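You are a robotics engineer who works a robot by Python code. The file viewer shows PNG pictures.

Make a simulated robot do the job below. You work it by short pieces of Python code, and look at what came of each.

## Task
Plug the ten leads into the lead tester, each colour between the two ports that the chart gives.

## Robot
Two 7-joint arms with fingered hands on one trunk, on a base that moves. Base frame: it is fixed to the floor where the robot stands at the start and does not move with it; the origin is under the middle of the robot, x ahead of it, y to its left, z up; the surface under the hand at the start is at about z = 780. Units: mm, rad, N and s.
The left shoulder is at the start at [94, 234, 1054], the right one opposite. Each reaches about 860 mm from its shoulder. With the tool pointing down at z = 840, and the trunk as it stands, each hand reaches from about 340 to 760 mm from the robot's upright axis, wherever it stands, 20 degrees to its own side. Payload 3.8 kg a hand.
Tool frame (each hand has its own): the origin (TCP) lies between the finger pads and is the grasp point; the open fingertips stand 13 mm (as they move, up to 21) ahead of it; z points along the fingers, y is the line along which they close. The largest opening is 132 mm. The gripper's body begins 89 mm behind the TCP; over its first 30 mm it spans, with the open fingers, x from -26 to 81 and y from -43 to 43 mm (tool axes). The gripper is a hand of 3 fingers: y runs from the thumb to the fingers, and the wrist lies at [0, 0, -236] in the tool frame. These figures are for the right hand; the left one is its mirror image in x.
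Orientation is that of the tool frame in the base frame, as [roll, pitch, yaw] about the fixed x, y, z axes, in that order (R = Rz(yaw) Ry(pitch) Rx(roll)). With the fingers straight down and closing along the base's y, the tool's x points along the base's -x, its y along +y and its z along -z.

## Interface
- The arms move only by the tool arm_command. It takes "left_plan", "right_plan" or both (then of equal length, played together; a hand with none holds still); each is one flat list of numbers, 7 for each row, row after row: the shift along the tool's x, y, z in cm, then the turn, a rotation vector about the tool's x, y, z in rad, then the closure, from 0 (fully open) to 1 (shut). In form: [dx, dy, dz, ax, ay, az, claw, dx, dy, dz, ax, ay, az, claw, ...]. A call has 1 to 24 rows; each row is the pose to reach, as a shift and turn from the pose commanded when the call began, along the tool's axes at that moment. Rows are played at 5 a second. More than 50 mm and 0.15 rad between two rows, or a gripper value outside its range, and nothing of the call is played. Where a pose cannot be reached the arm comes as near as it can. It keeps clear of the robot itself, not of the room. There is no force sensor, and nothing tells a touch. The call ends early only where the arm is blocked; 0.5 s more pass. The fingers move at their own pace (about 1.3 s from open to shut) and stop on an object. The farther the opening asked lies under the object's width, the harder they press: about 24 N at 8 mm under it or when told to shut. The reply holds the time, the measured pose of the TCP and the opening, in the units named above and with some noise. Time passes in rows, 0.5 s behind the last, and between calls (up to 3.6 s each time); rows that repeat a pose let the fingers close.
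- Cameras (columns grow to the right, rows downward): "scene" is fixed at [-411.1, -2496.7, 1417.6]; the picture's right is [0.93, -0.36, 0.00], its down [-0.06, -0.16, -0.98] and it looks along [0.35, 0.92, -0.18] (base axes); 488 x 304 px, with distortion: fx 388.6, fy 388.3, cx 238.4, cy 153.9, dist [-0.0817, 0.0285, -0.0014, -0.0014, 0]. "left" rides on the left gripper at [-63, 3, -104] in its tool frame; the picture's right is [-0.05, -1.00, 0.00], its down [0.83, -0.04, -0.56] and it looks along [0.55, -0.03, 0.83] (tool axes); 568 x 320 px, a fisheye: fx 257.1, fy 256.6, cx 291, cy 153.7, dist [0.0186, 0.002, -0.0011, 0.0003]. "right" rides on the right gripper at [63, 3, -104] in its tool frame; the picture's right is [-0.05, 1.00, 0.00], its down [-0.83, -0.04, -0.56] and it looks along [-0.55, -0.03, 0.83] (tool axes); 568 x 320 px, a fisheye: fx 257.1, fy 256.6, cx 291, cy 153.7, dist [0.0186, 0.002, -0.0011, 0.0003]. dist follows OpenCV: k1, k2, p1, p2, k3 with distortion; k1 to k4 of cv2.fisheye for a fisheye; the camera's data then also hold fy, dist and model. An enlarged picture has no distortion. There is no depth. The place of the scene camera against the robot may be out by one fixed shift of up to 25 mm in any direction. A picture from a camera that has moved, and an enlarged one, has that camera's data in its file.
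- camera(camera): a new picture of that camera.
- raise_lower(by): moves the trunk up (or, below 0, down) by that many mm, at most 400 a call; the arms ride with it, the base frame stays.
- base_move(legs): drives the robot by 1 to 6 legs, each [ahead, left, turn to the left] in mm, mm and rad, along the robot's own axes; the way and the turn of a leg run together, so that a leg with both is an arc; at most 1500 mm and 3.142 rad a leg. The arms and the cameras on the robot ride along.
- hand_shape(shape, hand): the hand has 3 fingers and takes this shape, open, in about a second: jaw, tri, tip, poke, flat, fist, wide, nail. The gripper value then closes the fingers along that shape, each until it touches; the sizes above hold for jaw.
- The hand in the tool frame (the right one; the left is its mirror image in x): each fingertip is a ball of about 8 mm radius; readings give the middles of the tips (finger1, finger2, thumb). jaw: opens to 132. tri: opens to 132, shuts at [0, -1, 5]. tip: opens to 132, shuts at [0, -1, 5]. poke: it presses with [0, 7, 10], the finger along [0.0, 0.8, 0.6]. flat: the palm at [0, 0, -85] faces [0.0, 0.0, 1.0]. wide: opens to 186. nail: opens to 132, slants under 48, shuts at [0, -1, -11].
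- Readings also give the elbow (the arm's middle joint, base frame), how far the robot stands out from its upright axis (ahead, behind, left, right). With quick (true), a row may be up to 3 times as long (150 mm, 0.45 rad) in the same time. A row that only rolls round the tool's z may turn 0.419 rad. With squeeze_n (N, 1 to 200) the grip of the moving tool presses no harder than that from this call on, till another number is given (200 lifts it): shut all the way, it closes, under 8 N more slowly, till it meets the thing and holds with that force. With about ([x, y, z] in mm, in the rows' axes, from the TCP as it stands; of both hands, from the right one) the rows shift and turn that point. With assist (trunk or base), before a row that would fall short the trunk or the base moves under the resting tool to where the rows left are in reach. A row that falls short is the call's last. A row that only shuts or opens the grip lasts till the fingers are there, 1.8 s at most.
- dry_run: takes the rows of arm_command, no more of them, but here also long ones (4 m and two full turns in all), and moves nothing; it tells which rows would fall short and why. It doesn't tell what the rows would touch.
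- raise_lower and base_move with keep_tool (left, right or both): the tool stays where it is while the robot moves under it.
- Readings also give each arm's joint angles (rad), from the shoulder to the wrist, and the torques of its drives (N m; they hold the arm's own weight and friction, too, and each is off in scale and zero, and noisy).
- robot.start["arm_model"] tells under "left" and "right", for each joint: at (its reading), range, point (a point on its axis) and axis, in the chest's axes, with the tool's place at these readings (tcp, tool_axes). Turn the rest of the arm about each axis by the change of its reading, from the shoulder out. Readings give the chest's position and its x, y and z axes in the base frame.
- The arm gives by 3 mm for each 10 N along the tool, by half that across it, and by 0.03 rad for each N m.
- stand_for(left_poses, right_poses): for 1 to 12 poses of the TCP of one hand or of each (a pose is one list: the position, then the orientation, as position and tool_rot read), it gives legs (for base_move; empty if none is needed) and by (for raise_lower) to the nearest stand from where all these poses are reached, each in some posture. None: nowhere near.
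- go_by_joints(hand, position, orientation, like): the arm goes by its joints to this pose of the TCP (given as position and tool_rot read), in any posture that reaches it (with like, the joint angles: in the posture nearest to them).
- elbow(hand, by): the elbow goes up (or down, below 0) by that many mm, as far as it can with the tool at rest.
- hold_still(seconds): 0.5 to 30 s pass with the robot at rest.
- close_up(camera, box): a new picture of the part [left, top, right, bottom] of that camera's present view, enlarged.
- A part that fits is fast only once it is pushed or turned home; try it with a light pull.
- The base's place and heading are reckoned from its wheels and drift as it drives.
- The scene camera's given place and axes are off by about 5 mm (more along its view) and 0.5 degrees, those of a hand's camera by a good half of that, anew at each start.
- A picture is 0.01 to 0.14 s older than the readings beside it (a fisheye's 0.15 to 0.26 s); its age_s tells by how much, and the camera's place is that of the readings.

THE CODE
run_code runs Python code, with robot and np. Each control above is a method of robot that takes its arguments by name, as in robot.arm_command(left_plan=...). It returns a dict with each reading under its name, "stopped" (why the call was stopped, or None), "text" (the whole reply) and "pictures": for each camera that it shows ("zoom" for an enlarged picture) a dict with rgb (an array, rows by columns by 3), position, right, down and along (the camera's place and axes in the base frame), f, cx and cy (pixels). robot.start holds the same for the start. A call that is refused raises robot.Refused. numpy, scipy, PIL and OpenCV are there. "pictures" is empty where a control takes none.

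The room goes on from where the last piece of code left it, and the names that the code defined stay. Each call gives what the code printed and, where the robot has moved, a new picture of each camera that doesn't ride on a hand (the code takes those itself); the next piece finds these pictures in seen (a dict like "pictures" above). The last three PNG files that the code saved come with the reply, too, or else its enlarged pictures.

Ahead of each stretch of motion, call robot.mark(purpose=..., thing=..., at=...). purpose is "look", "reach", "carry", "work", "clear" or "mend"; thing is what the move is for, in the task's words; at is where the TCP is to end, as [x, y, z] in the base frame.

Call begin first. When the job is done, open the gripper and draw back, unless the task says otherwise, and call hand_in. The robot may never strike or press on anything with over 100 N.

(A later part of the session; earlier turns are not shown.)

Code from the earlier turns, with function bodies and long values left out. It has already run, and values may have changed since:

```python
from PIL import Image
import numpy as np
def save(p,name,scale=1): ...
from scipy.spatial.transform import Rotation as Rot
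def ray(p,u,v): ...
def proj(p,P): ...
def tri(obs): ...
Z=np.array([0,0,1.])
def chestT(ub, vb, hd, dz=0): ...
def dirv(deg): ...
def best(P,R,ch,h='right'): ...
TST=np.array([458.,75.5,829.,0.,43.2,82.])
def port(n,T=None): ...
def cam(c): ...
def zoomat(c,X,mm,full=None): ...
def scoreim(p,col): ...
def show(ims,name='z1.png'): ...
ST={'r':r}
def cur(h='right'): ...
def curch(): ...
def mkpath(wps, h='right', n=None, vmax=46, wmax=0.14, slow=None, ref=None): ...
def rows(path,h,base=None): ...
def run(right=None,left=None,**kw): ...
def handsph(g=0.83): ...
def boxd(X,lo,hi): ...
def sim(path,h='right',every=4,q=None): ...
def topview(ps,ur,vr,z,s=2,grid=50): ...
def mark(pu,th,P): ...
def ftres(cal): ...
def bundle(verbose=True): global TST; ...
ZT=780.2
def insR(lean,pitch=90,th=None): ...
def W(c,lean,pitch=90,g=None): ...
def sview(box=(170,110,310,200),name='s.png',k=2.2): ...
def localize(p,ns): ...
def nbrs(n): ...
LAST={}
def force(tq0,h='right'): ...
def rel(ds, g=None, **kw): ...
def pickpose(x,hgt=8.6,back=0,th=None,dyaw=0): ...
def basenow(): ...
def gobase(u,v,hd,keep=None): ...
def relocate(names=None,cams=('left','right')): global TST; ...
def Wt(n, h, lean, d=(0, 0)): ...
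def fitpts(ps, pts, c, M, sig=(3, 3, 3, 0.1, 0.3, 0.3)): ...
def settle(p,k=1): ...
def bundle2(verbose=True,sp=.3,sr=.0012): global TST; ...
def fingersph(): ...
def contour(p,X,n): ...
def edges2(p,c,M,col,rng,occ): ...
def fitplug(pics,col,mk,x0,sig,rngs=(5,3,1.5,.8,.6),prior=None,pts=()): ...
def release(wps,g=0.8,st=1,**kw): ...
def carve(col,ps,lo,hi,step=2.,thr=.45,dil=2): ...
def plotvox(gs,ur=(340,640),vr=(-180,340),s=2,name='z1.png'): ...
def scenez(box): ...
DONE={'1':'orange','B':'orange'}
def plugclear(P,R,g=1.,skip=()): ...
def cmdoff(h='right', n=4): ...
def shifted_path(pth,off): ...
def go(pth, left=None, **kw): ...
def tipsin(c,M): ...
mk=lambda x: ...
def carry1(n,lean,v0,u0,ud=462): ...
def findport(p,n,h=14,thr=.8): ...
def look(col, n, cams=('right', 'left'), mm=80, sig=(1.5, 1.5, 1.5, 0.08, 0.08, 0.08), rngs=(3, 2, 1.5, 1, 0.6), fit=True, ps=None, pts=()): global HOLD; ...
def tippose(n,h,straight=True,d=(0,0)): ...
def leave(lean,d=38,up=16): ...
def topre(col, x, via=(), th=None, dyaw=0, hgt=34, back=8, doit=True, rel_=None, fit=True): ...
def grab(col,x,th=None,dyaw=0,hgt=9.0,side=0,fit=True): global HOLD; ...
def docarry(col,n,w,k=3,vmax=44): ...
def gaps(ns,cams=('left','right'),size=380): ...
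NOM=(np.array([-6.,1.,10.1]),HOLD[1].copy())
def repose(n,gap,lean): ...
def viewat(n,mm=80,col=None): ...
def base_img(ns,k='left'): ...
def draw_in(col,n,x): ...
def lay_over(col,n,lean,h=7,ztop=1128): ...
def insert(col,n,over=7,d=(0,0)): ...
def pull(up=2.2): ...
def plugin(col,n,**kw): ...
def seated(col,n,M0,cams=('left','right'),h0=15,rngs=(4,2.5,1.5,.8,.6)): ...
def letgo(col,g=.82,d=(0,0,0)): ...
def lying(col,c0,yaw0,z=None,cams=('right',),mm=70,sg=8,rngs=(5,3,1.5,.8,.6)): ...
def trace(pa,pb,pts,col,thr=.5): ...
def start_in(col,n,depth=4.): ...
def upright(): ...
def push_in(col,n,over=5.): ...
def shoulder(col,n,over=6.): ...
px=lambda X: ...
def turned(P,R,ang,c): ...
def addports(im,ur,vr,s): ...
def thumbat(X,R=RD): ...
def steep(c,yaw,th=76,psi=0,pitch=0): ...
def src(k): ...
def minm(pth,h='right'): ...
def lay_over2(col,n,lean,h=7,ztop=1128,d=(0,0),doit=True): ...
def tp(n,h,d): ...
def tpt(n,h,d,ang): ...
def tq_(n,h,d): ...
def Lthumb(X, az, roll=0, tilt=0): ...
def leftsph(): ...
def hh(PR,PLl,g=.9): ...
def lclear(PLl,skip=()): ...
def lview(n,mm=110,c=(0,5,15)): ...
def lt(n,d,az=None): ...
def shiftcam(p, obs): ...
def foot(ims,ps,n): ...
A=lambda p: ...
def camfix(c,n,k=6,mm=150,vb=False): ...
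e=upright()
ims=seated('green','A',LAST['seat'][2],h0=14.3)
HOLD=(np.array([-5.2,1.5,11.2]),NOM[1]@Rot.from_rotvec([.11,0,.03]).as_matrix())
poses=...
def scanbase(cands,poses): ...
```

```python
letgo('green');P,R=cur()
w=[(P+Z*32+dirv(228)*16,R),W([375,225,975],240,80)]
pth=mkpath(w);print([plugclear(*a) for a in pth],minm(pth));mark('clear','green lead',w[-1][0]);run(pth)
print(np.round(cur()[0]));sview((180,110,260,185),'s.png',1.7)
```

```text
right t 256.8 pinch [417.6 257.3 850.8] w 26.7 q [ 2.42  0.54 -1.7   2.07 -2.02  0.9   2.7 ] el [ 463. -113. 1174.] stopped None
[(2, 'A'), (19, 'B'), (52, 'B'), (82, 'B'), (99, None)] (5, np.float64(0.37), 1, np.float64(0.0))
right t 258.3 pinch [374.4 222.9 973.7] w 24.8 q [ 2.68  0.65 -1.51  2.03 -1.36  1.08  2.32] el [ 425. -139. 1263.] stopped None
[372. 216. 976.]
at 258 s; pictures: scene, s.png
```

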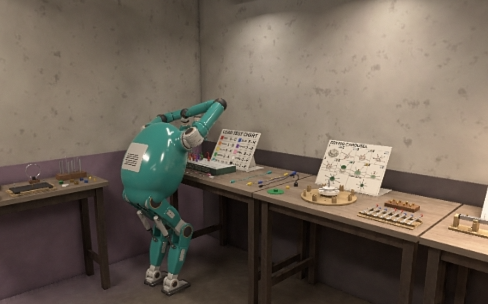

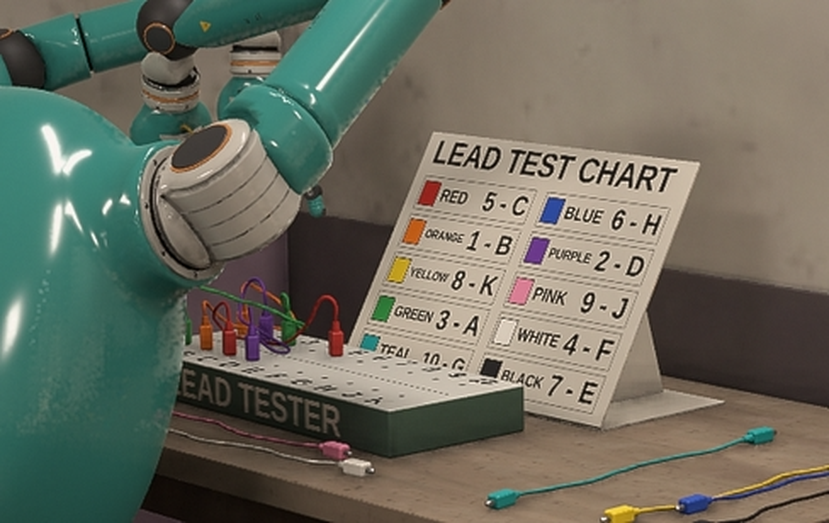

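```python
mark('reach','white lead',pickpose([303,-185,787.4,265],9)[0]);gobase(0,-20,0)
ST['r']=robot.hold_still(seconds=.5)
relocate();print(TST)
pr=cam('right');pl=cam('left');show([np.vstack([pr['rgb'],pl['rgb']])],'z1.png')
```

```text
base [  2.7 -19.9   0.1]
right t 259.7 pinch [356.9 116.1 974.7] w 24.8 q [ 2.68  0.65 -1.51  2.03 -1.36  1.08  2.32] el [ 352. -247. 1258.] stopped None
left t 259.7 pinch [588.3 216.1 955.2] w 132.1 q [ 2.08  1.13 -1.18  1.34 -1.36  1.83 -0.39] el [ 359.  387. 1124.] stopped None
tester moved [ 1.7   -0.864  0.613  0.003] 15 rms 0.41
[457.04361717  70.76939783 831.59237071   0.00346148  42.          80.        ]
at 260 s; pictures: scene, z1.png
```

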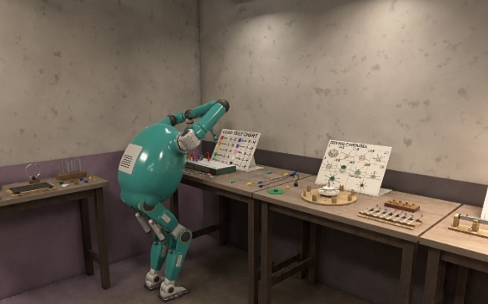

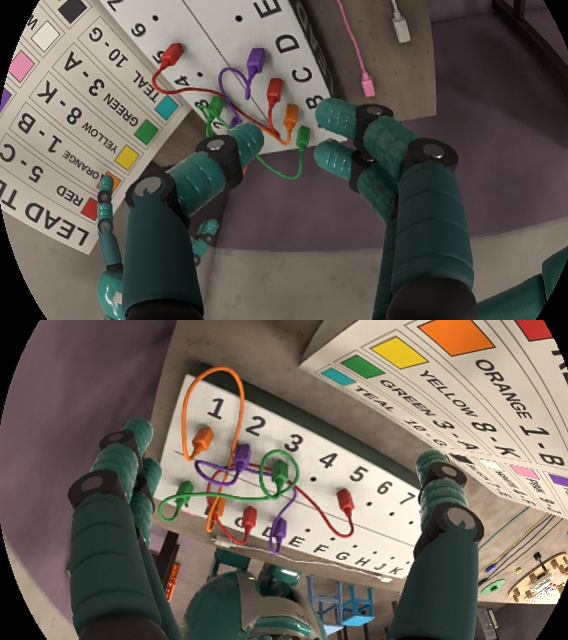

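```python
ps_=scenez((205,165,235,190));save(ps_,'z2.png',1.5)
g=camfix('left','F',10)[0];pl=g(zoomat('left',[303,-150,790],260));im=topview([pl],(250,380),(-230,-60),ZT+7,4,20);Image.fromarray(im).save('z1.png')
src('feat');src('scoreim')
```

```text
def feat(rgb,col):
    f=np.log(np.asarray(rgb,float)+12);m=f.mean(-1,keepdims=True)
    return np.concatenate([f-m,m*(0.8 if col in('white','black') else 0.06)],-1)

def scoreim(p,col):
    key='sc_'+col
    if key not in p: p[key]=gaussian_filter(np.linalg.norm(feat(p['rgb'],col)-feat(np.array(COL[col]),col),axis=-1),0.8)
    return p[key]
at 260 s; pictures: z2.png, z1.png
```

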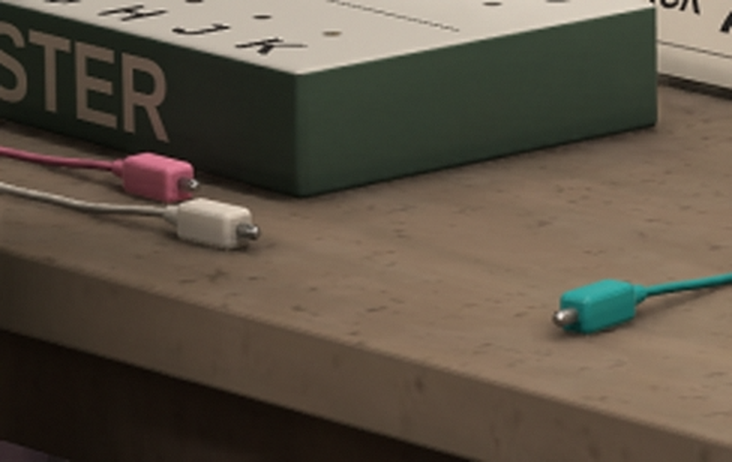

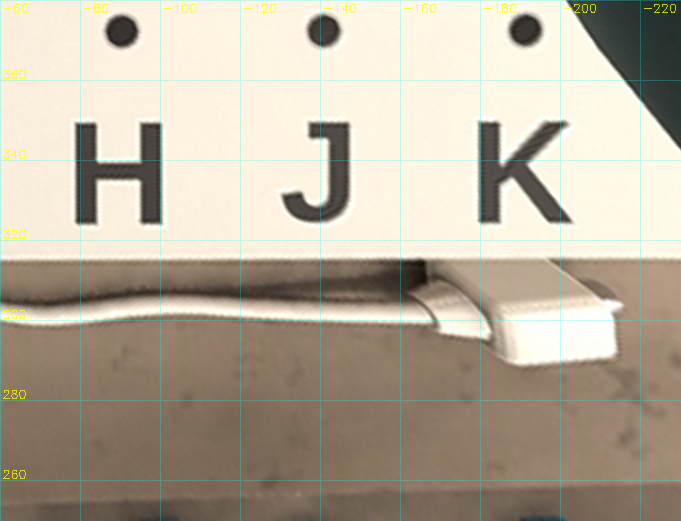

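```python
x=np.array([304,-190,787.4,269.])
via=[W([335,0,950],252,48),W([310,-140,870],266,12)]
for dy in(0,-10): sim([(*pickpose(x,9,0,None,dy),.85)],every=1,q=best(*pickpose(x,9,0,None,dy),curch())[0][0])
x,ims=topre('white',x,via)
if ims: show(ims)
```

```text
0 [ 2.43  0.32 -2.09  2.05 -1.12  1.63  1.61] e0 m0.38 [ 392. -166. 1147.]
1 rows; clearance {'table': (1, 0), 'tester': (-1, 0), 'chart': (244, 0), 'wall': (423, 0), 'hook': (521, 0)}
0 [ 2.4   0.38 -2.09  1.98 -1.04  1.64  1.62] e0 m0.36 [ 399. -186. 1142.]
1 rows; clearance {'table': (1, 0), 'tester': (-8, 0), 'chart': (236, 0), 'wall': (416, 0), 'hook': (511, 0)}
16 rows; clearance {'table': (26, 15), 'tester': (-1, 15), 'chart': (247, 15), 'wall': (431, 13), 'hook': (485, 3)}
every row is in reach
right t 263.6 pinch [ 303.  -176.8  816.1] w 23.1 q [ 2.42  0.38 -1.99  2.08 -1.11  1.74  1.64] el [ 396. -186. 1151.] stopped None
white [ 304.  -185.8  787.5  275.3] (105, 105)
at 264 s; pictures: scene, z1.png
```

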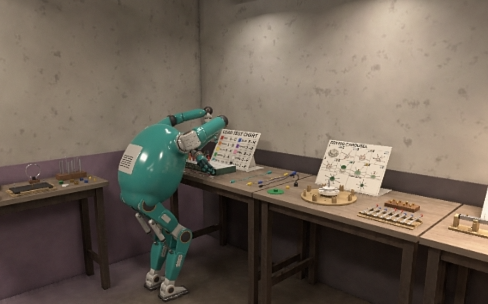

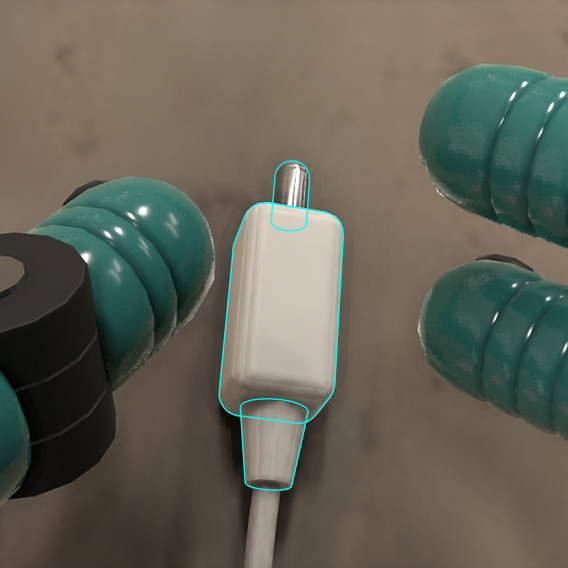

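```python
def which(P,R,g):
    S=handsph(g);X=S[:,:3]@R.T+P;d=boxd(X,[366.5,-163,700],[548,303,831])-S[:,3];i=d.argmin();return round(d[i],1),i,np.round(S[i]),np.round(X[i])
print(which(*cur(),.83))
for dy in(0,4,8): print(dy,which(*pickpose(x,9,0,None,dy),.85),which(*pickpose(x,18,0,None,dy),.85),which(*pickpose(x,9,0,None,dy),.9))
pl=zoomat('left',[345,-130,830],150);show([pl['rgb']],'z1.png');sview((200,150,240,185),'s.png',1.5)
```

```text
(np.float64(2.1), np.int64(31), array([  0., -50., -47.,  13.]), array([ 352., -128.,  835.]))
0 (np.float64(7.2), np.int64(31), array([  0., -49., -47.,  13.]), array([ 346., -126.,  808.])) (np.float64(7.2), np.int64(31), array([  0., -49., -47.,  13.]), array([ 346., -126.,  817.])) (np.float64(9.0), np.int64(31), array([  0., -47., -47.,  13.]), array([ 344., -126.,  809.]))
4 (np.float64(11.0), np.int64(31), array([  0., -49., -47.,  13.]), array([ 342., -123.,  808.])) (np.float64(11.0), np.int64(31), array([  0., -49., -47.,  13.]), array([ 342., -123.,  817.])) (np.float64(12.8), np.int64(31), array([  0., -47., -47.,  13.]), array([ 341., -123.,  809.]))
8 (np.float64(15.0), np.int64(31), array([  0., -49., -47.,  13.]), array([ 338., -120.,  808.])) (np.float64(15.0), np.int64(31), array([  0., -49., -47.,  13.]), array([ 338., -120.,  817.])) (np.float64(16.8), np.int64(31), array([  0., -47., -47.,  13.]), array([ 337., -121.,  809.]))
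at 264 s; pictures: z1.png, s.png
```

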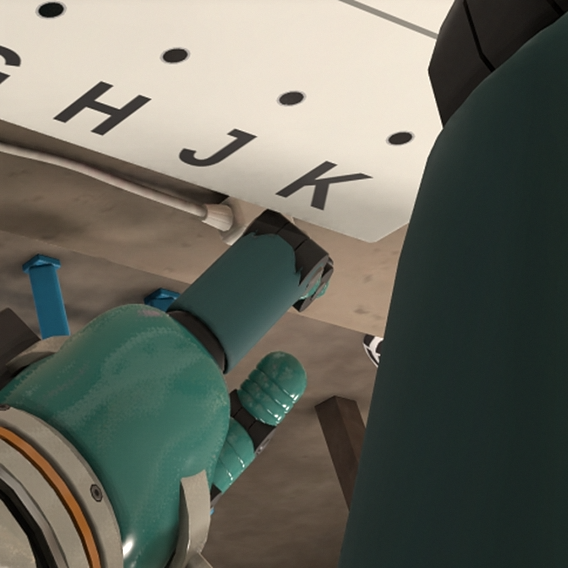

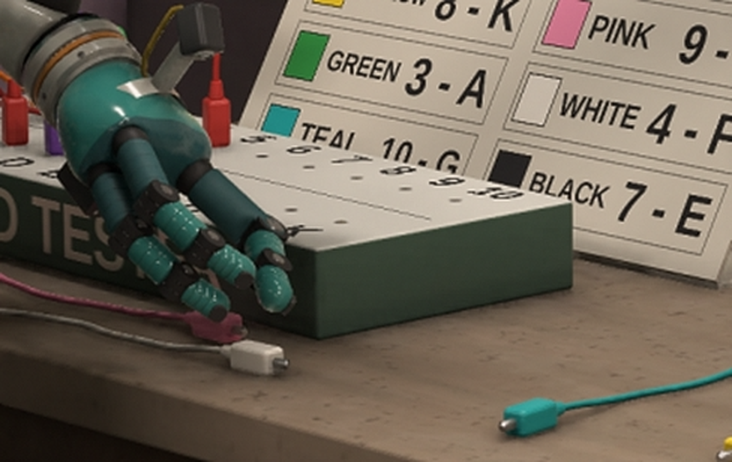

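```python
ims=grab('white',x);print(LAST['gripok'],HOLD[0]);show(ims,'z2.png');sview((200,150,240,185),'s.png',1.5)
```

```text
right t 264.8 pinch [ 303.9 -179.2  793.1] w 19.0 q [ 2.38  0.32 -2.02  2.1  -1.2   1.72  1.63] el [ 394. -170. 1130.] stopped None
err [-0.5  0.3 -3.5]
right t 266.6 pinch [ 303.5 -180.6  790.9] w 5.3 q [ 2.37  0.32 -2.02  2.09 -1.2   1.72  1.64] el [ 400. -167. 1130.] stopped None
[[12.5, -2.0, 2.5], [-12.5, 13.9, 4.9], [0.4, -8.8, 2.1]] gap 10.3
white shift(a,side,top) [ 0.2  1.8 -0.1] rot deg [-7.7  0.   1. ] (38, 40)
tips in plug frame (a,side,top): [[2.3, 8.6, 18.5], [-6.0, -14.6, 1.8], [-5.4, 11.1, 7.3]]
True [-6.17114562  0.57258434 10.70826463]
at 267 s; pictures: scene, z2.png, s.png
```

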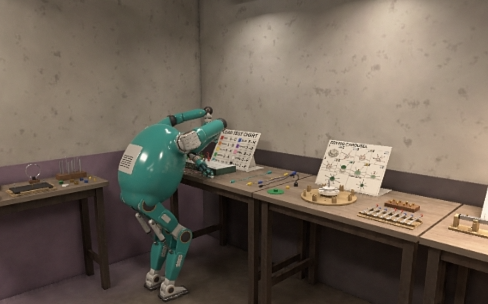

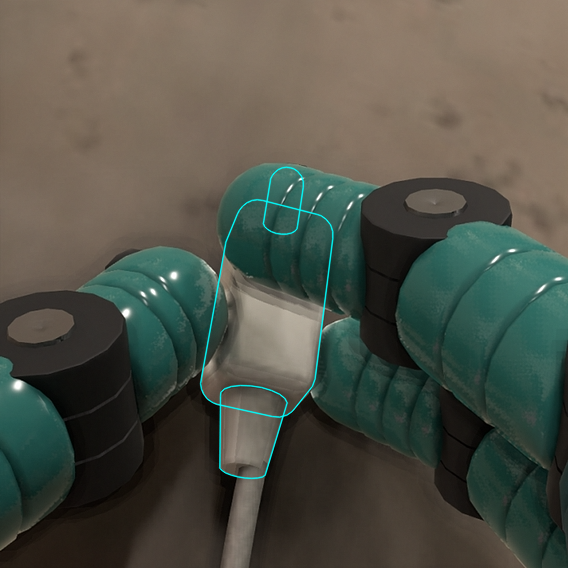

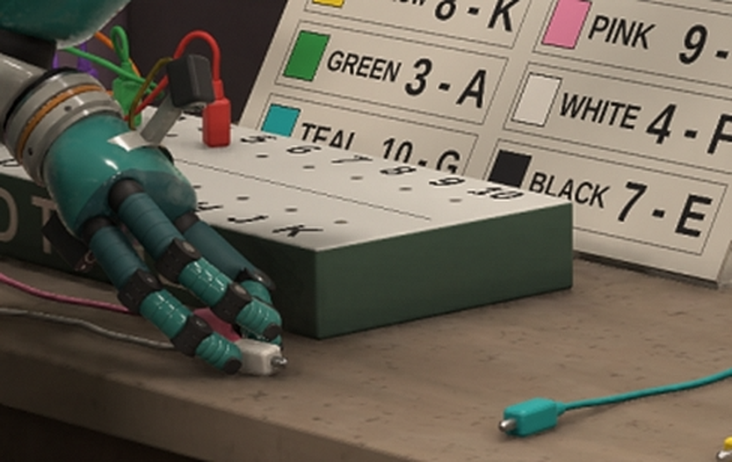

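```python
HOLD=(np.array([-5.8,1.2,11]),HOLD[1] if False else NOM[1]@Rot.from_rotvec([.08,0,.02]).as_matrix())
w=[W([302,-178,850],275,8),W([300,-165,960],266,45),W([300,-145,1045],254,78),W([302,-138,1085],248,88)]
pth=mkpath(w,vmax=34);print(minm(pth),[which(*a)[0] for a in pth[:4]]);sim(pth,every=4);txt=robot.dry_run(right_plan=rows(pth,'right'))['text'].split('\n')[0];print(txt)
if 'every row' in txt:
    mark('carry','white lead',Wt('4',-9,225)[0]);run(pth);sview((190,110,270,190),'s.png',1.7);save(cam('left'),'z1.png',1.5)
```

```text
(14, np.float64(0.1), 11, np.float64(0.0)) [np.float64(12.7), np.float64(30.0), np.float64(60.7), np.float64(79.6)]
3 [ 2.61  0.76 -1.77  2.33 -1.07  1.65  1.51] e0 m0.18 [ 364. -289. 1234.]
7 [ 2.53  1.26 -1.36  2.39 -0.94  1.61  1.4 ] e0 m0.12 [ 306. -438. 1219.]
11 [ 2.34  1.6  -0.94  2.41 -0.83  1.42  1.43] e0 m0.10 [ 233. -518. 1182.]
13 [ 2.26  1.67 -0.75  2.4  -0.8   1.37  1.51] e0 m0.11 [ 213. -531. 1174.]
14 rows; clearance {'table': (18, 0), 'tester': (11, 0), 'chart': (259, 0), 'wall': (426, 0), 'hook': (391, 10)}
every row is in reach
right t 269.9 pinch [ 302.6 -136.6 1081.8] w 4.5 q [ 2.66  1.74 -1.23  2.43 -0.78  1.27  1.43] el [ 187. -536. 1196.] stopped None
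at 270 s; pictures: scene, s.png, z1.png
```

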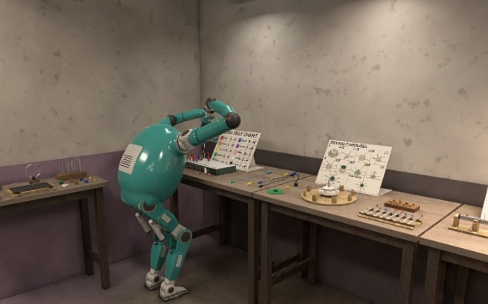

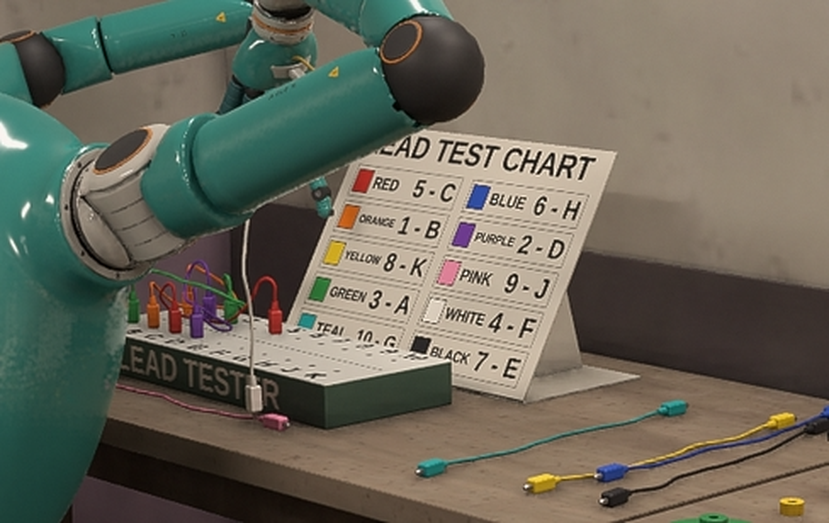

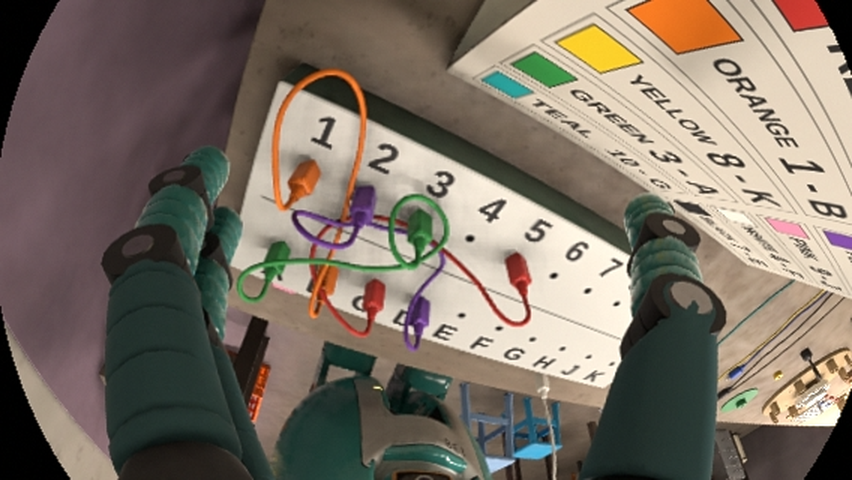

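```python
p0=port('4')
g=camfix('left','4',10)[0];pb=g(zoomat('left',p0+[-15,0,30],170))
ps_=scenez((198,148,226,174));ps2=ps_
show([pb['rgb']],'z1.png');save(ps_,'s.png',1.8)
for n in 'EFGHJK': print(n,np.round(proj(ps_,port(n))*1.8))
print(np.round(proj(ps_,port('5')+Z*38)*1.8),np.round(proj(ps_,port('4'))*1.8))
```

```text
E [192. 298.]
F [265. 316.]
G [340. 334.]
H [417. 353.]
J [495. 372.]
K [576. 392.]
[373. 163.] [302. 251.]
at 272 s; pictures: z1.png, s.png
```

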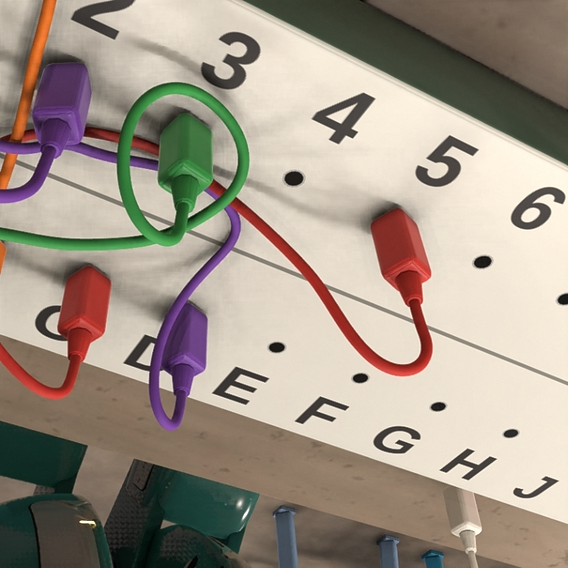

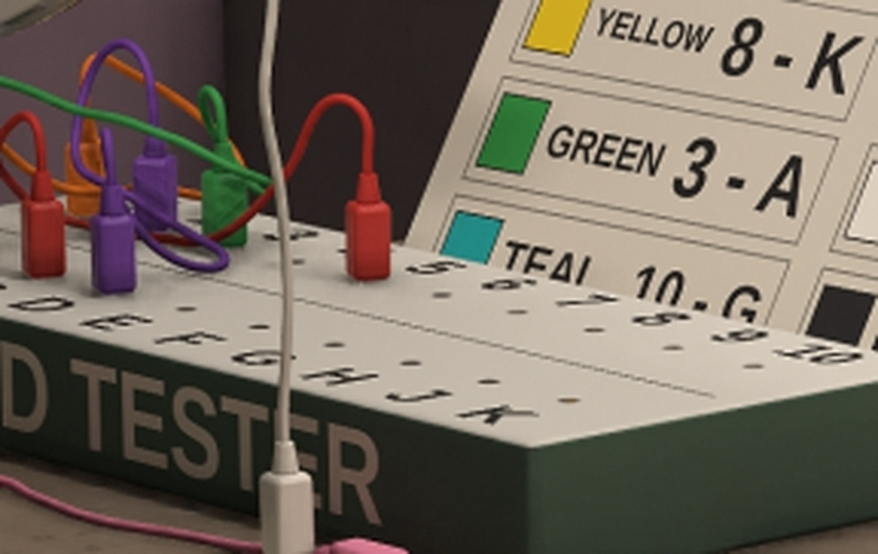

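```python
ps2=shiftcam(ps_,[(port(n),u/1.8,v/1.8) for n,u,v in(('E',186,309),('F',260,327),('G',334,344),('H',411,363),('J',489,382),('K',569,400),('4',296,261),('6',441,295))])
def trace2(pa,pb,pts,col,p0,thr=.5):
    H,W_=pb['rgb'].shape[:2]
    for u,v in pts:
        d=ray(pa,u,v);L=np.linalg.norm(p0-pa['position']);X=pa['position']+np.arange(L*.4,L*1.3,.5)[:,None]*d;X=X[X[:,2]>p0[2]]
        uv=np.round(proj(pb,X)).astype(int);ok=(uv>=0).all(1)&(uv[:,0]<W_)&(uv[:,1]<H);X,uv=X[ok],uv[ok];m=scoreim(pb,col)[uv[:,1],uv[:,0]]<thr
        idx=np.where(m)[0];segs=np.split(idx,np.where(np.diff(idx)>1)[0]+1) if len(idx) else []
        print(col,(u,v),[np.round(X[s].mean(0)-p0).tolist() for s in segs])
trace2(pb,ps2,[(222,192),(260,225),(300,265),(330,305),(365,355),(400,370),(425,345)],'red',p0,.6)
trace2(pb,ps2,[(243,150),(225,105),(180,88),(235,195),(190,225),(125,170)],'green',p0,.6)
trace2(pb,ps2,[(225,205),(235,232),(205,270)],'purple',p0,.6)
d=ray(ps2,286/1.8,443/1.8);print(tri([(ps2,286/1.8,443/1.8),(pb,470,549)]))
```

```text
cam shift [ 1.6 -1.4  3.2]
red (222, 192) [[-9.0, 23.0, 11.0]]
red (260, 225) [[-8.0, 10.0, 21.0]]
red (300, 265) [[-1.0, 0.0, 41.0], [-6.0, -3.0, 36.0]]
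red (330, 305) [[-7.0, -14.0, 47.0], [-15.0, -20.0, 38.0]]
red (365, 355) [[-10.0, -27.0, 59.0]]
red (400, 370) [[-5.0, -36.0, 64.0]]
red (425, 345) [[-18.0, -62.0, 35.0]]
green (243, 150) []
green (225, 105) []
green (180, 88) [[24.0, 56.0, 18.0], [15.0, 52.0, 1.0]]
green (235, 195) [[2.0, 25.0, 24.0], [-11.0, 17.0, 7.0]]
green (190, 225) [[-9.0, 35.0, 33.0], [-20.0, 29.0, 20.0]]
green (125, 170) [[13.0, 66.0, 50.0], [9.0, 64.0, 44.0], [0.0, 61.0, 33.0]]
purple (225, 205) [[-21.0, 16.0, 2.0]]
purple (235, 232) [[-29.0, 7.0, 3.0]]
purple (205, 270) [[-41.0, 12.0, 15.0], [-49.0, 8.0, 6.0]]
(array([320.01007776, -93.18635066, 827.99405796]), [np.float64(0.4), np.float64(0.4)])
at 272 s; pictures: none, as the robot has not moved
```

```python
d=(-27,-3)
w=[W([325,-145,1138],245,90),W([385,-162,1150],241,90),W([438,-172,1147],238,90),W([440,-160,1128],238,90),W([445,-115,1075],236,90),W([450,-45,1015],230,90),W([462,75,950],220,90),Wt('4',52,215,d),Wt('4',6,215,d)]
p1=mkpath(w[:3],vmax=24);print(len(p1),minm(p1))
pth=settle(mkpath(w,vmax=27,slow=3),2);sim(pth,every=0);print(minm(pth),[plugclear(*a) for a in pth[-9:]],min(hh(a,cur('left'))[0] for a in pth))
print([plugclear(*Wt('4',3,215+13*k,(-27*(1-k),-3*(1-k)))) for k in(0,.25,.5,.75,1)])
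txt=robot.dry_run(right_plan=rows(pth[::-2][::-1],'right'))['text'].split('\n')[0];print(txt)
```

```text
9 (9, np.float64(0.12), 0, np.float64(0.0))
28 rows; clearance {'table': (67, 25), 'tester': (16, 25), 'chart': (150, 27), 'wall': (366, 22), 'hook': (357, 13)}
(28, np.float64(0.12), 0, np.float64(0.0)) [(70, '5'), (54, '5'), (42, '5'), (27, '5'), (18, '5'), (13, '5'), (10, '5'), (10, '5'), (10, '5')] 121.9
[(8, 'D'), (6, '5'), (6, '5'), (7, '5'), (5, '5')]
every row is in reach
at 272 s; pictures: scene
```

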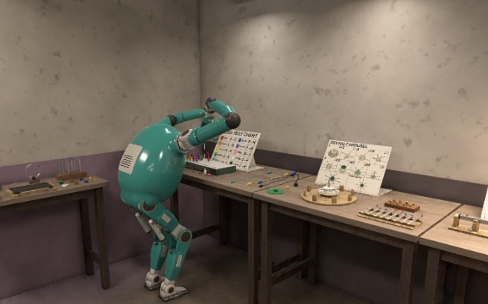

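```python
mark('carry','white lead',Wt('4',-9,225)[0]);run(p1)
ps_=scenez((205,140,255,180));save(ps_,'s.png',1.6);g=camfix('left','8',10)[0];pb=g(zoomat('left',[455,-130,860],200));show([pb['rgb']],'z1.png')
```

```text
right t 274.6 pinch [ 435.1 -171.6 1149. ] w 3.8 q [ 2.49  1.59 -1.15  1.97 -0.95  1.46  1.32] el [ 233. -510. 1199.] stopped None
at 275 s; pictures: scene, s.png, z1.png
```

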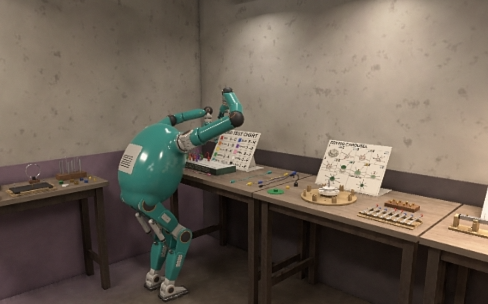

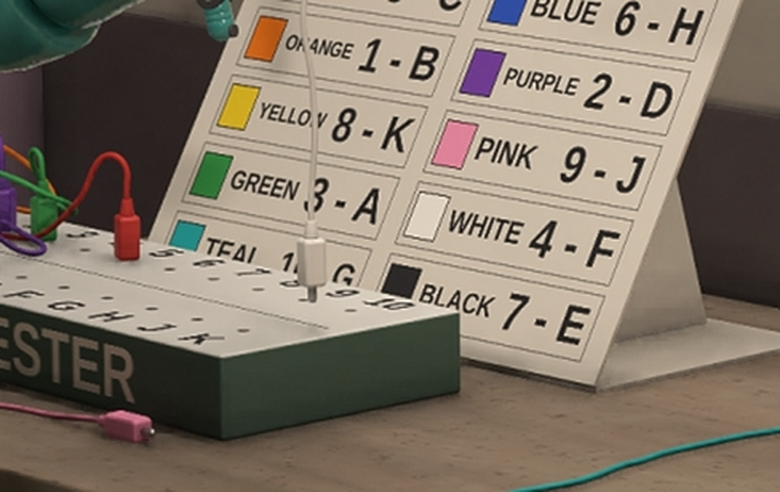

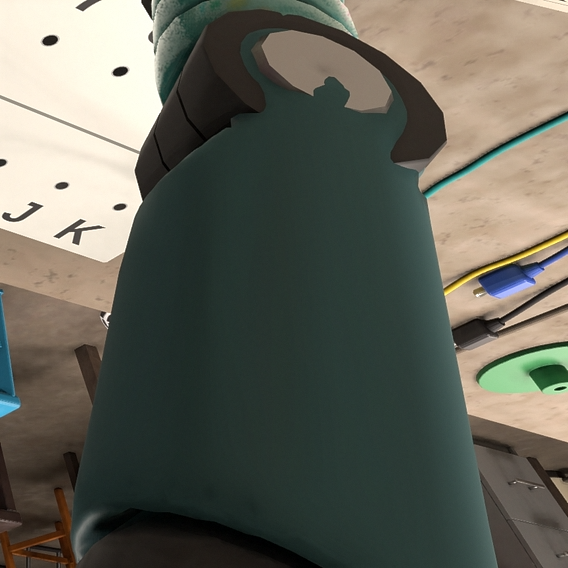

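```python
pth=settle(mkpath(w[3:],vmax=28,slow=3),2);print(len(pth),minm(pth));go(pth)
LAST['dlt']=np.zeros(3)
g,no,e=camfix('right','4',8);pa=g(zoomat('right',port('4')+[-15,0,18],110));g=camfix('left','4',10)[0];pb=g(zoomat('left',port('4')+[-15,0,18],110));LAST['dlt']=e
ims=look('white','4',ps=[pa,pb],sig=(2,2,2,.1,.1,.1));show(ims);show([pa['rgb'],pb['rgb']],'z2.png');sview((195,140,245,180),'s.png',1.6)
```

```text
21 (21, np.float64(0.29), 7, np.float64(0.0))
right t 279.4 pinch [469.9 129.  867.4] w 2.3 q [ 2.3   0.61 -1.58  1.94 -1.95  1.    2.44] el [ 406. -260. 1143.] stopped None
white 4 loc [] d [ 0.3 -1.3  1.9] [1.5 0.5 1.9] (87, 105) tip-port [-27.8  -1.7   7.7] tilt [ 1.7 -0.8] hold [-4.9  3.3 10.4] [0.53 0.14 0.84]
at 279 s; pictures: scene, z1.png, z2.png, s.png
```

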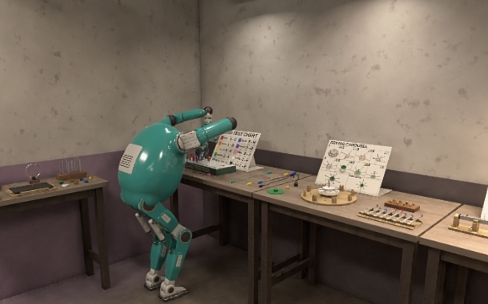

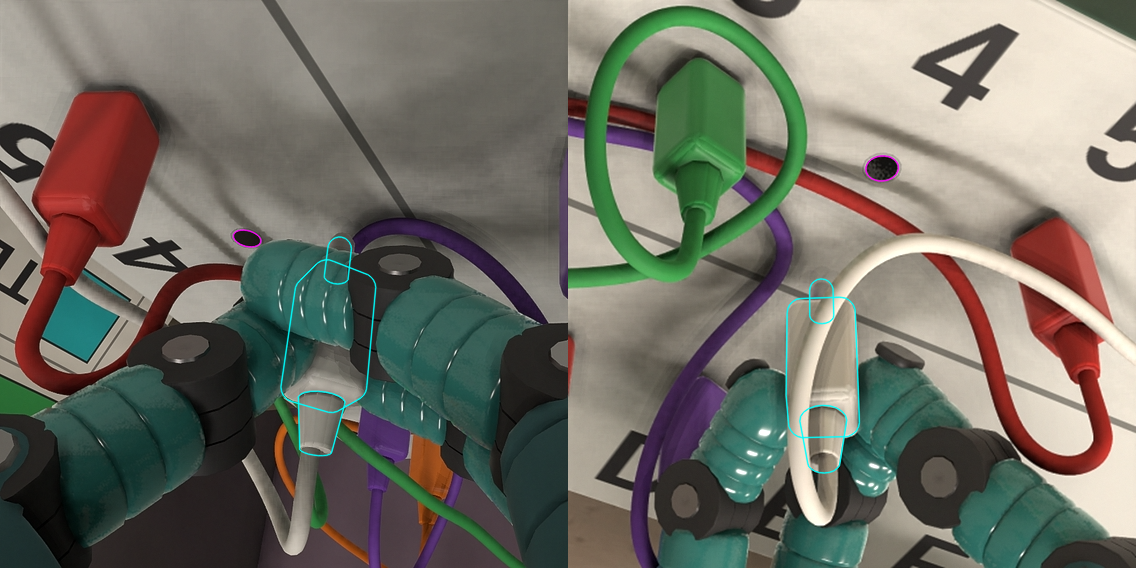

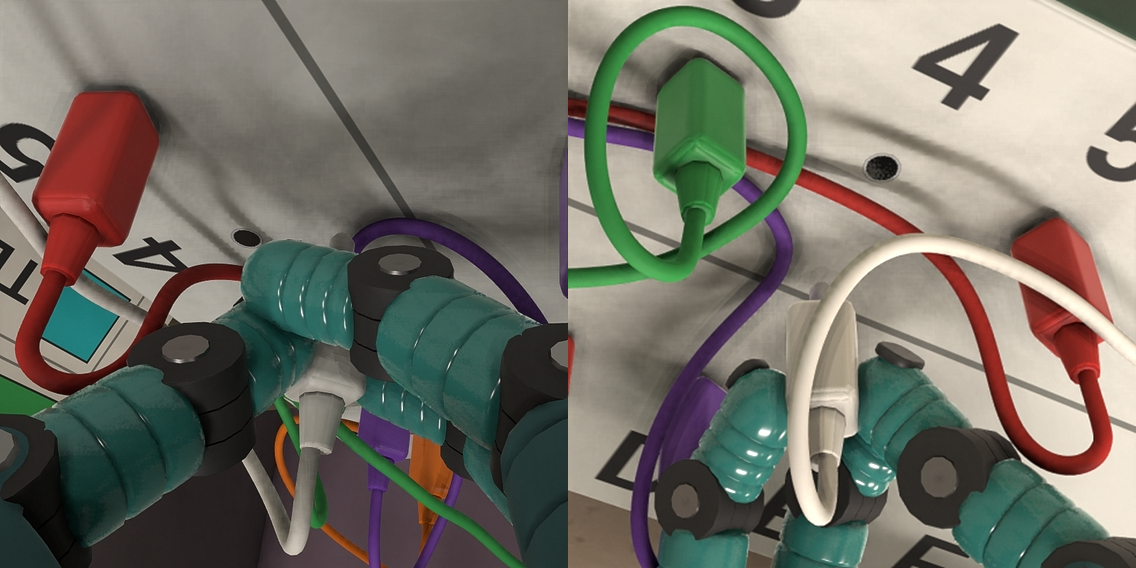

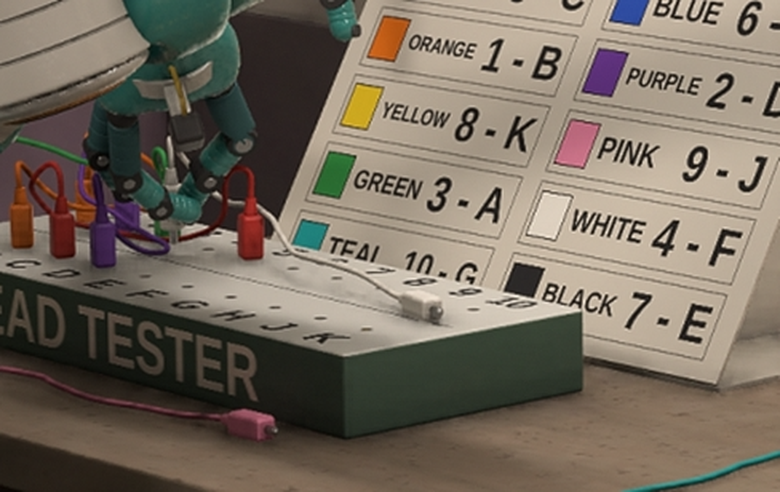

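```python
p0=port('4')
trace2(pb,pa,[(200,163),(250,183),(300,205),(345,232),(385,272),(412,330),(428,400),(460,448),(500,465),(535,440)],'red',p0,.55)
trace2(pa,pb,[(235,272),(200,273),(170,293),(152,325),(110,365),(70,386),(25,350)],'red',p0,.55)
ps_=scenez((200,150,225,172));ps2=dict(ps_);ps2['position']=ps_['position']+[1.6,-1.4,3.2];save(ps_,'s.png',1.8)
trace2(pb,ps2,[(250,183),(300,205),(345,232),(385,272),(412,330),(428,400),(460,448),(500,465),(535,440)],'red',p0,.6)
print(tri([(pa,140,316),(pb,400,248)]),tri([(pa,80,280),(pb,470,275)]))
```

```text
red (200, 163) []
red (250, 183) []
red (300, 205) []
red (345, 232) [[-1.0, -7.0, 14.0]]
red (385, 272) [[-2.0, -16.0, 21.0]]
red (412, 330) [[-4.0, -23.0, 32.0]]
red (428, 400) [[-13.0, -31.0, 39.0]]
red (460, 448) [[-10.0, -35.0, 51.0]]
red (500, 465) [[-6.0, -40.0, 57.0], [-24.0, -58.0, 37.0]]
red (535, 440) [[-2.0, -46.0, 52.0], [-14.0, -59.0, 37.0]]
red (235, 272) [[-2.0, -4.0, 13.0]]
red (200, 273) [[-2.0, -14.0, 19.0]]
red (170, 293) [[-13.0, -30.0, 36.0], [-6.0, -24.0, 31.0]]
red (152, 325) [[-6.0, -26.0, 39.0]]
red (110, 365) [[-10.0, -36.0, 52.0], [20.0, -12.0, 38.0]]
red (70, 386) [[-6.0, -39.0, 57.0], [15.0, -23.0, 48.0], [28.0, -15.0, 43.0]]
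red (25, 350) [[0.0, -44.0, 52.0], [20.0, -32.0, 44.0]]
red (250, 183) [[-5.0, 12.0, 6.0]]
red (300, 205) [[-3.0, 2.0, 10.0]]
red (345, 232) [[-1.0, -7.0, 15.0]]
red (385, 272) [[6.0, -9.0, 32.0]]
red (412, 330) [[9.0, -11.0, 48.0], [-2.0, -21.0, 34.0]]
red (428, 400) [[-9.0, -28.0, 44.0], [-25.0, -42.0, 25.0]]
red (460, 448) [[-9.0, -34.0, 53.0], [-21.0, -45.0, 40.0]]
red (500, 465) [[-6.0, -40.0, 56.0]]
red (535, 440) [[-18.0, -63.0, 32.0]]
(array([507.72064831, 121.32052238, 859.09803354]), [np.float64(2.1), np.float64(2.1)]) (array([508.53615651, 105.38197139, 859.42394655]), [np.float64(2.3), np.float64(2.3)])
at 279 s; pictures: s.png
```

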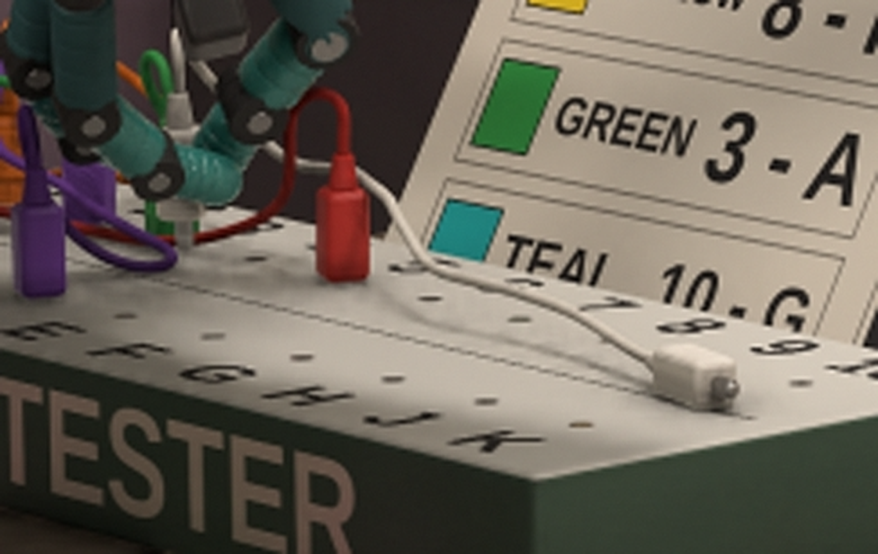

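```python
pth=[tpt('4',9,(-33,-2),-2),tpt('4',9,(-39,0),-4),tpt('4',7,(-39,0),-4),tpt('4',7,(-39,0),-4)]
print([plugclear(*a) for a in pth],minm(pth));mark('work','white lead',tpt('4',-9.6,(0,0),13)[0]);run(pth)
def two(n,c=(-15,0,18),mm=110):
    g,no,e=camfix('right',n,8);p0_=zoomat('right',port(n)+c,mm);pa=g(p0_);P,R=cur();X=P+R@HOLD[0];A=lambda p:np.stack([p['right'],p['down'],p['along']],1)
    LAST['dlt']=pa['position']+A(pa)@A(p0_).T@(X-p0_['position'])-X
    g,no2,e2=camfix('left',n,10);pb=g(zoomat('left',port(n)+c,mm));print('ports seen',no,no2,'dlt',np.round(LAST['dlt'],1));return pa,pb
pa,pb=two('4');show([pa['rgb'],pb['rgb']],'z2.png');sview((200,150,225,172),'s.png',1.8)
```

```text
[(11, 'D'), (6, 'D'), (5, 'D'), (5, 'D')] (4, np.float64(0.52), 1, np.float64(0.0))
right t 280.3 pinch [458.  127.9 868.7] w 2.3 q [ 2.3   0.6  -1.57  1.97 -1.95  1.03  2.54] el [ 406. -256. 1143.] stopped None
ports seen 4 6 dlt [ 1.2 -1.8  1.8]
at 280 s; pictures: scene, z2.png, s.png
```

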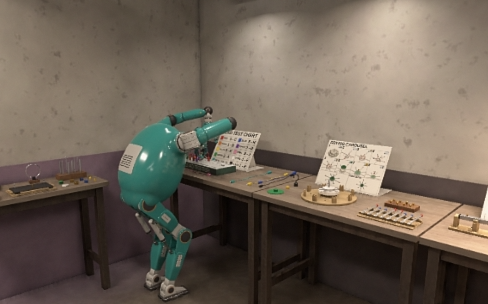

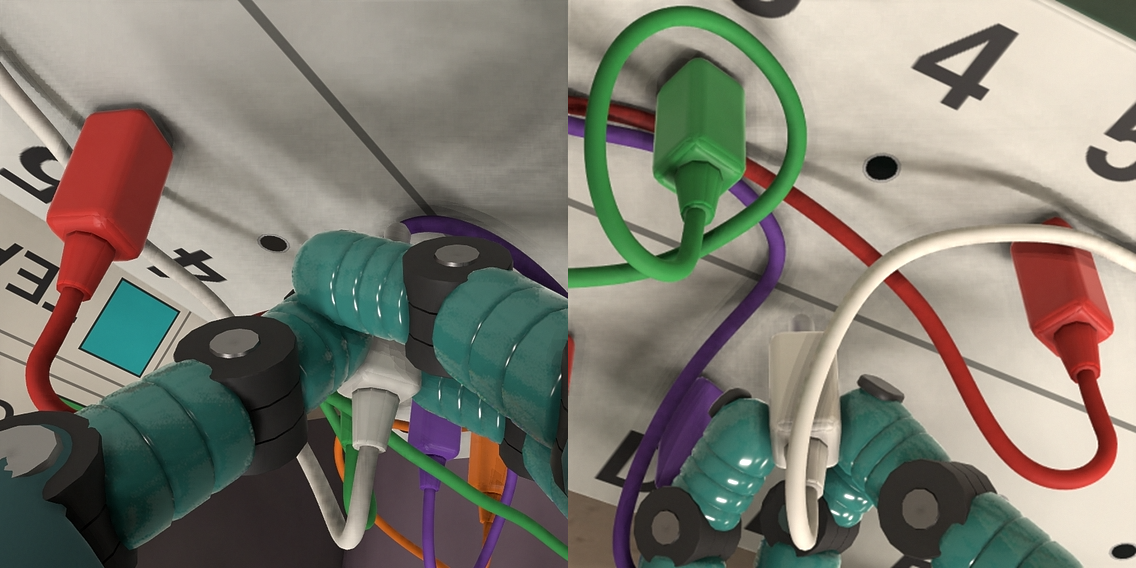

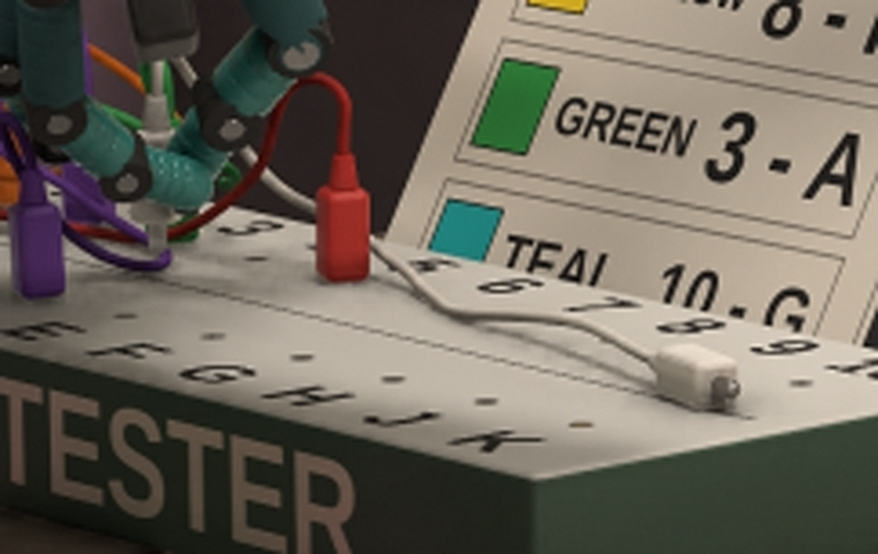

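```python
ps_=scenez((200,150,225,172));ps2=dict(ps_);ps2['position']=ps_['position']+[1.6,-1.4,3.2]
trace2(pb,ps2,[(215,190),(250,214),(290,248),(340,292),(385,355),(420,420),(460,467),(500,480),(535,455)],'red',p0,.6)
for a,b in(((243,158),(330,252)),((270,185),(380,240)),((310,213),(450,232)),((310,213),(420,235))): print(np.round(tri([(ps2,a[0]/1.8,a[1]/1.8),(pb,*b)])[0]-p0),tri([(ps2,a[0]/1.8,a[1]/1.8),(pb,*b)])[1])
P,R=cur();S=handsph(.9);print(np.round(S[24:36:1,:3]@R.T+P+LAST['dlt']-p0))
```

```text
red (215, 190) [[-8.0, 19.0, 9.0]]
red (250, 214) [[-6.0, 13.0, 16.0], [-7.0, 11.0, 14.0], [-9.0, 10.0, 11.0]]
red (290, 248) [[-7.0, 2.0, 19.0]]
red (340, 292) [[1.0, -2.0, 37.0], [0.0, -3.0, 35.0], [-2.0, -4.0, 33.0], [-6.0, -7.0, 28.0]]
red (385, 355) [[-5.0, -16.0, 41.0]]
red (420, 420) [[-12.0, -28.0, 46.0], [-19.0, -34.0, 39.0]]
red (460, 467) [[-9.0, -33.0, 58.0]]
red (500, 480) [[-6.0, -39.0, 60.0]]
red (535, 455) [[-19.0, -64.0, 35.0]]
[ 1.  2. 30.] [np.float64(2.8), np.float64(2.8)]
[ 3. -8. 23.] [np.float64(3.0), np.float64(3.0)]
[  7. -23.  16.] [np.float64(3.2), np.float64(3.2)]
[  6. -20.  16.] [np.float64(0.3), np.float64(0.3)]
[[-28. -20.  38.]
 [-27. -25.  44.]
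 [-26. -29.  51.]
 [-25. -34.  57.]
 [-25. -34.  57.]
 [-23. -42.  67.]
 [-22. -49.  76.]
 [-20. -56.  85.]
 [-20. -56.  85.]
 [-29. -59.  97.]
 [-39. -63. 108.]
 [-48. -66. 119.]]
at 280 s; pictures: 1616_zoom.png
```

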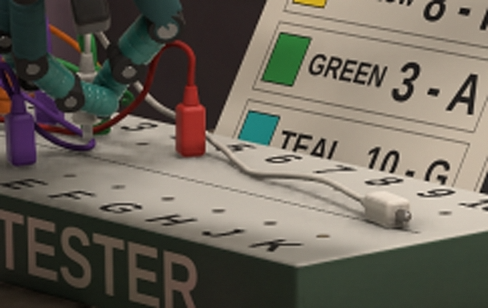

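```python
pth=[tpt('4',3.5,(-38,-1),0),tpt('4',1.5,(-34,-2),1),tpt('4',1.5,(-26,-2),4),tpt('4',1.5,(-17,-1),8),tpt('4',1.5,(-8,0),12),tpt('4',1.5,(-2,0),14)]+[tpt('4',1.5,(0,0),15)]*3
print([plugclear(*a) for a in pth],plugclear(*tpt('4',-9.6,(0,0),15)),minm(pth));go(pth)
pa,pb=two('4',(0,0,16),80);ims=look('white','4',ps=[pa,pb],sig=(1.5,1.5,1.5,.08,.08,.08));show(foot(ims,(pa,pb),'4'));show([pa['rgb'],pb['rgb']],'z2.png');sview((200,150,225,172),'s.png',1.8)
```

```text
[(2, 'D'), (5, 'D'), (6, '5'), (4, '5'), (8, '5'), (8, '5'), (7, '5'), (7, '5'), (7, '5')] (7, '5') (9, np.float64(0.49), 0, np.float64(0.0))
right t 282.2 pinch [498.  132.7 861.2] w 2.3 q [ 2.25  0.66 -1.58  1.8  -1.75  0.85  2.01] el [ 409. -276. 1128.] stopped None
ports seen 2 5 dlt [-0.1  0.2  0.4]
white 4 loc [] d [-0.2  2.4 -0.8] [-2.2 -0.2  0.2] (66, 82) tip-port [1.1 0.7 0.7] tilt [ 0.  -0.4] hold [-4.4  0.9 10.3] [0.53 0.14 0.84]
t face 226.45149447373112
at 282 s; pictures: scene, z1.png, z2.png, s.png
```

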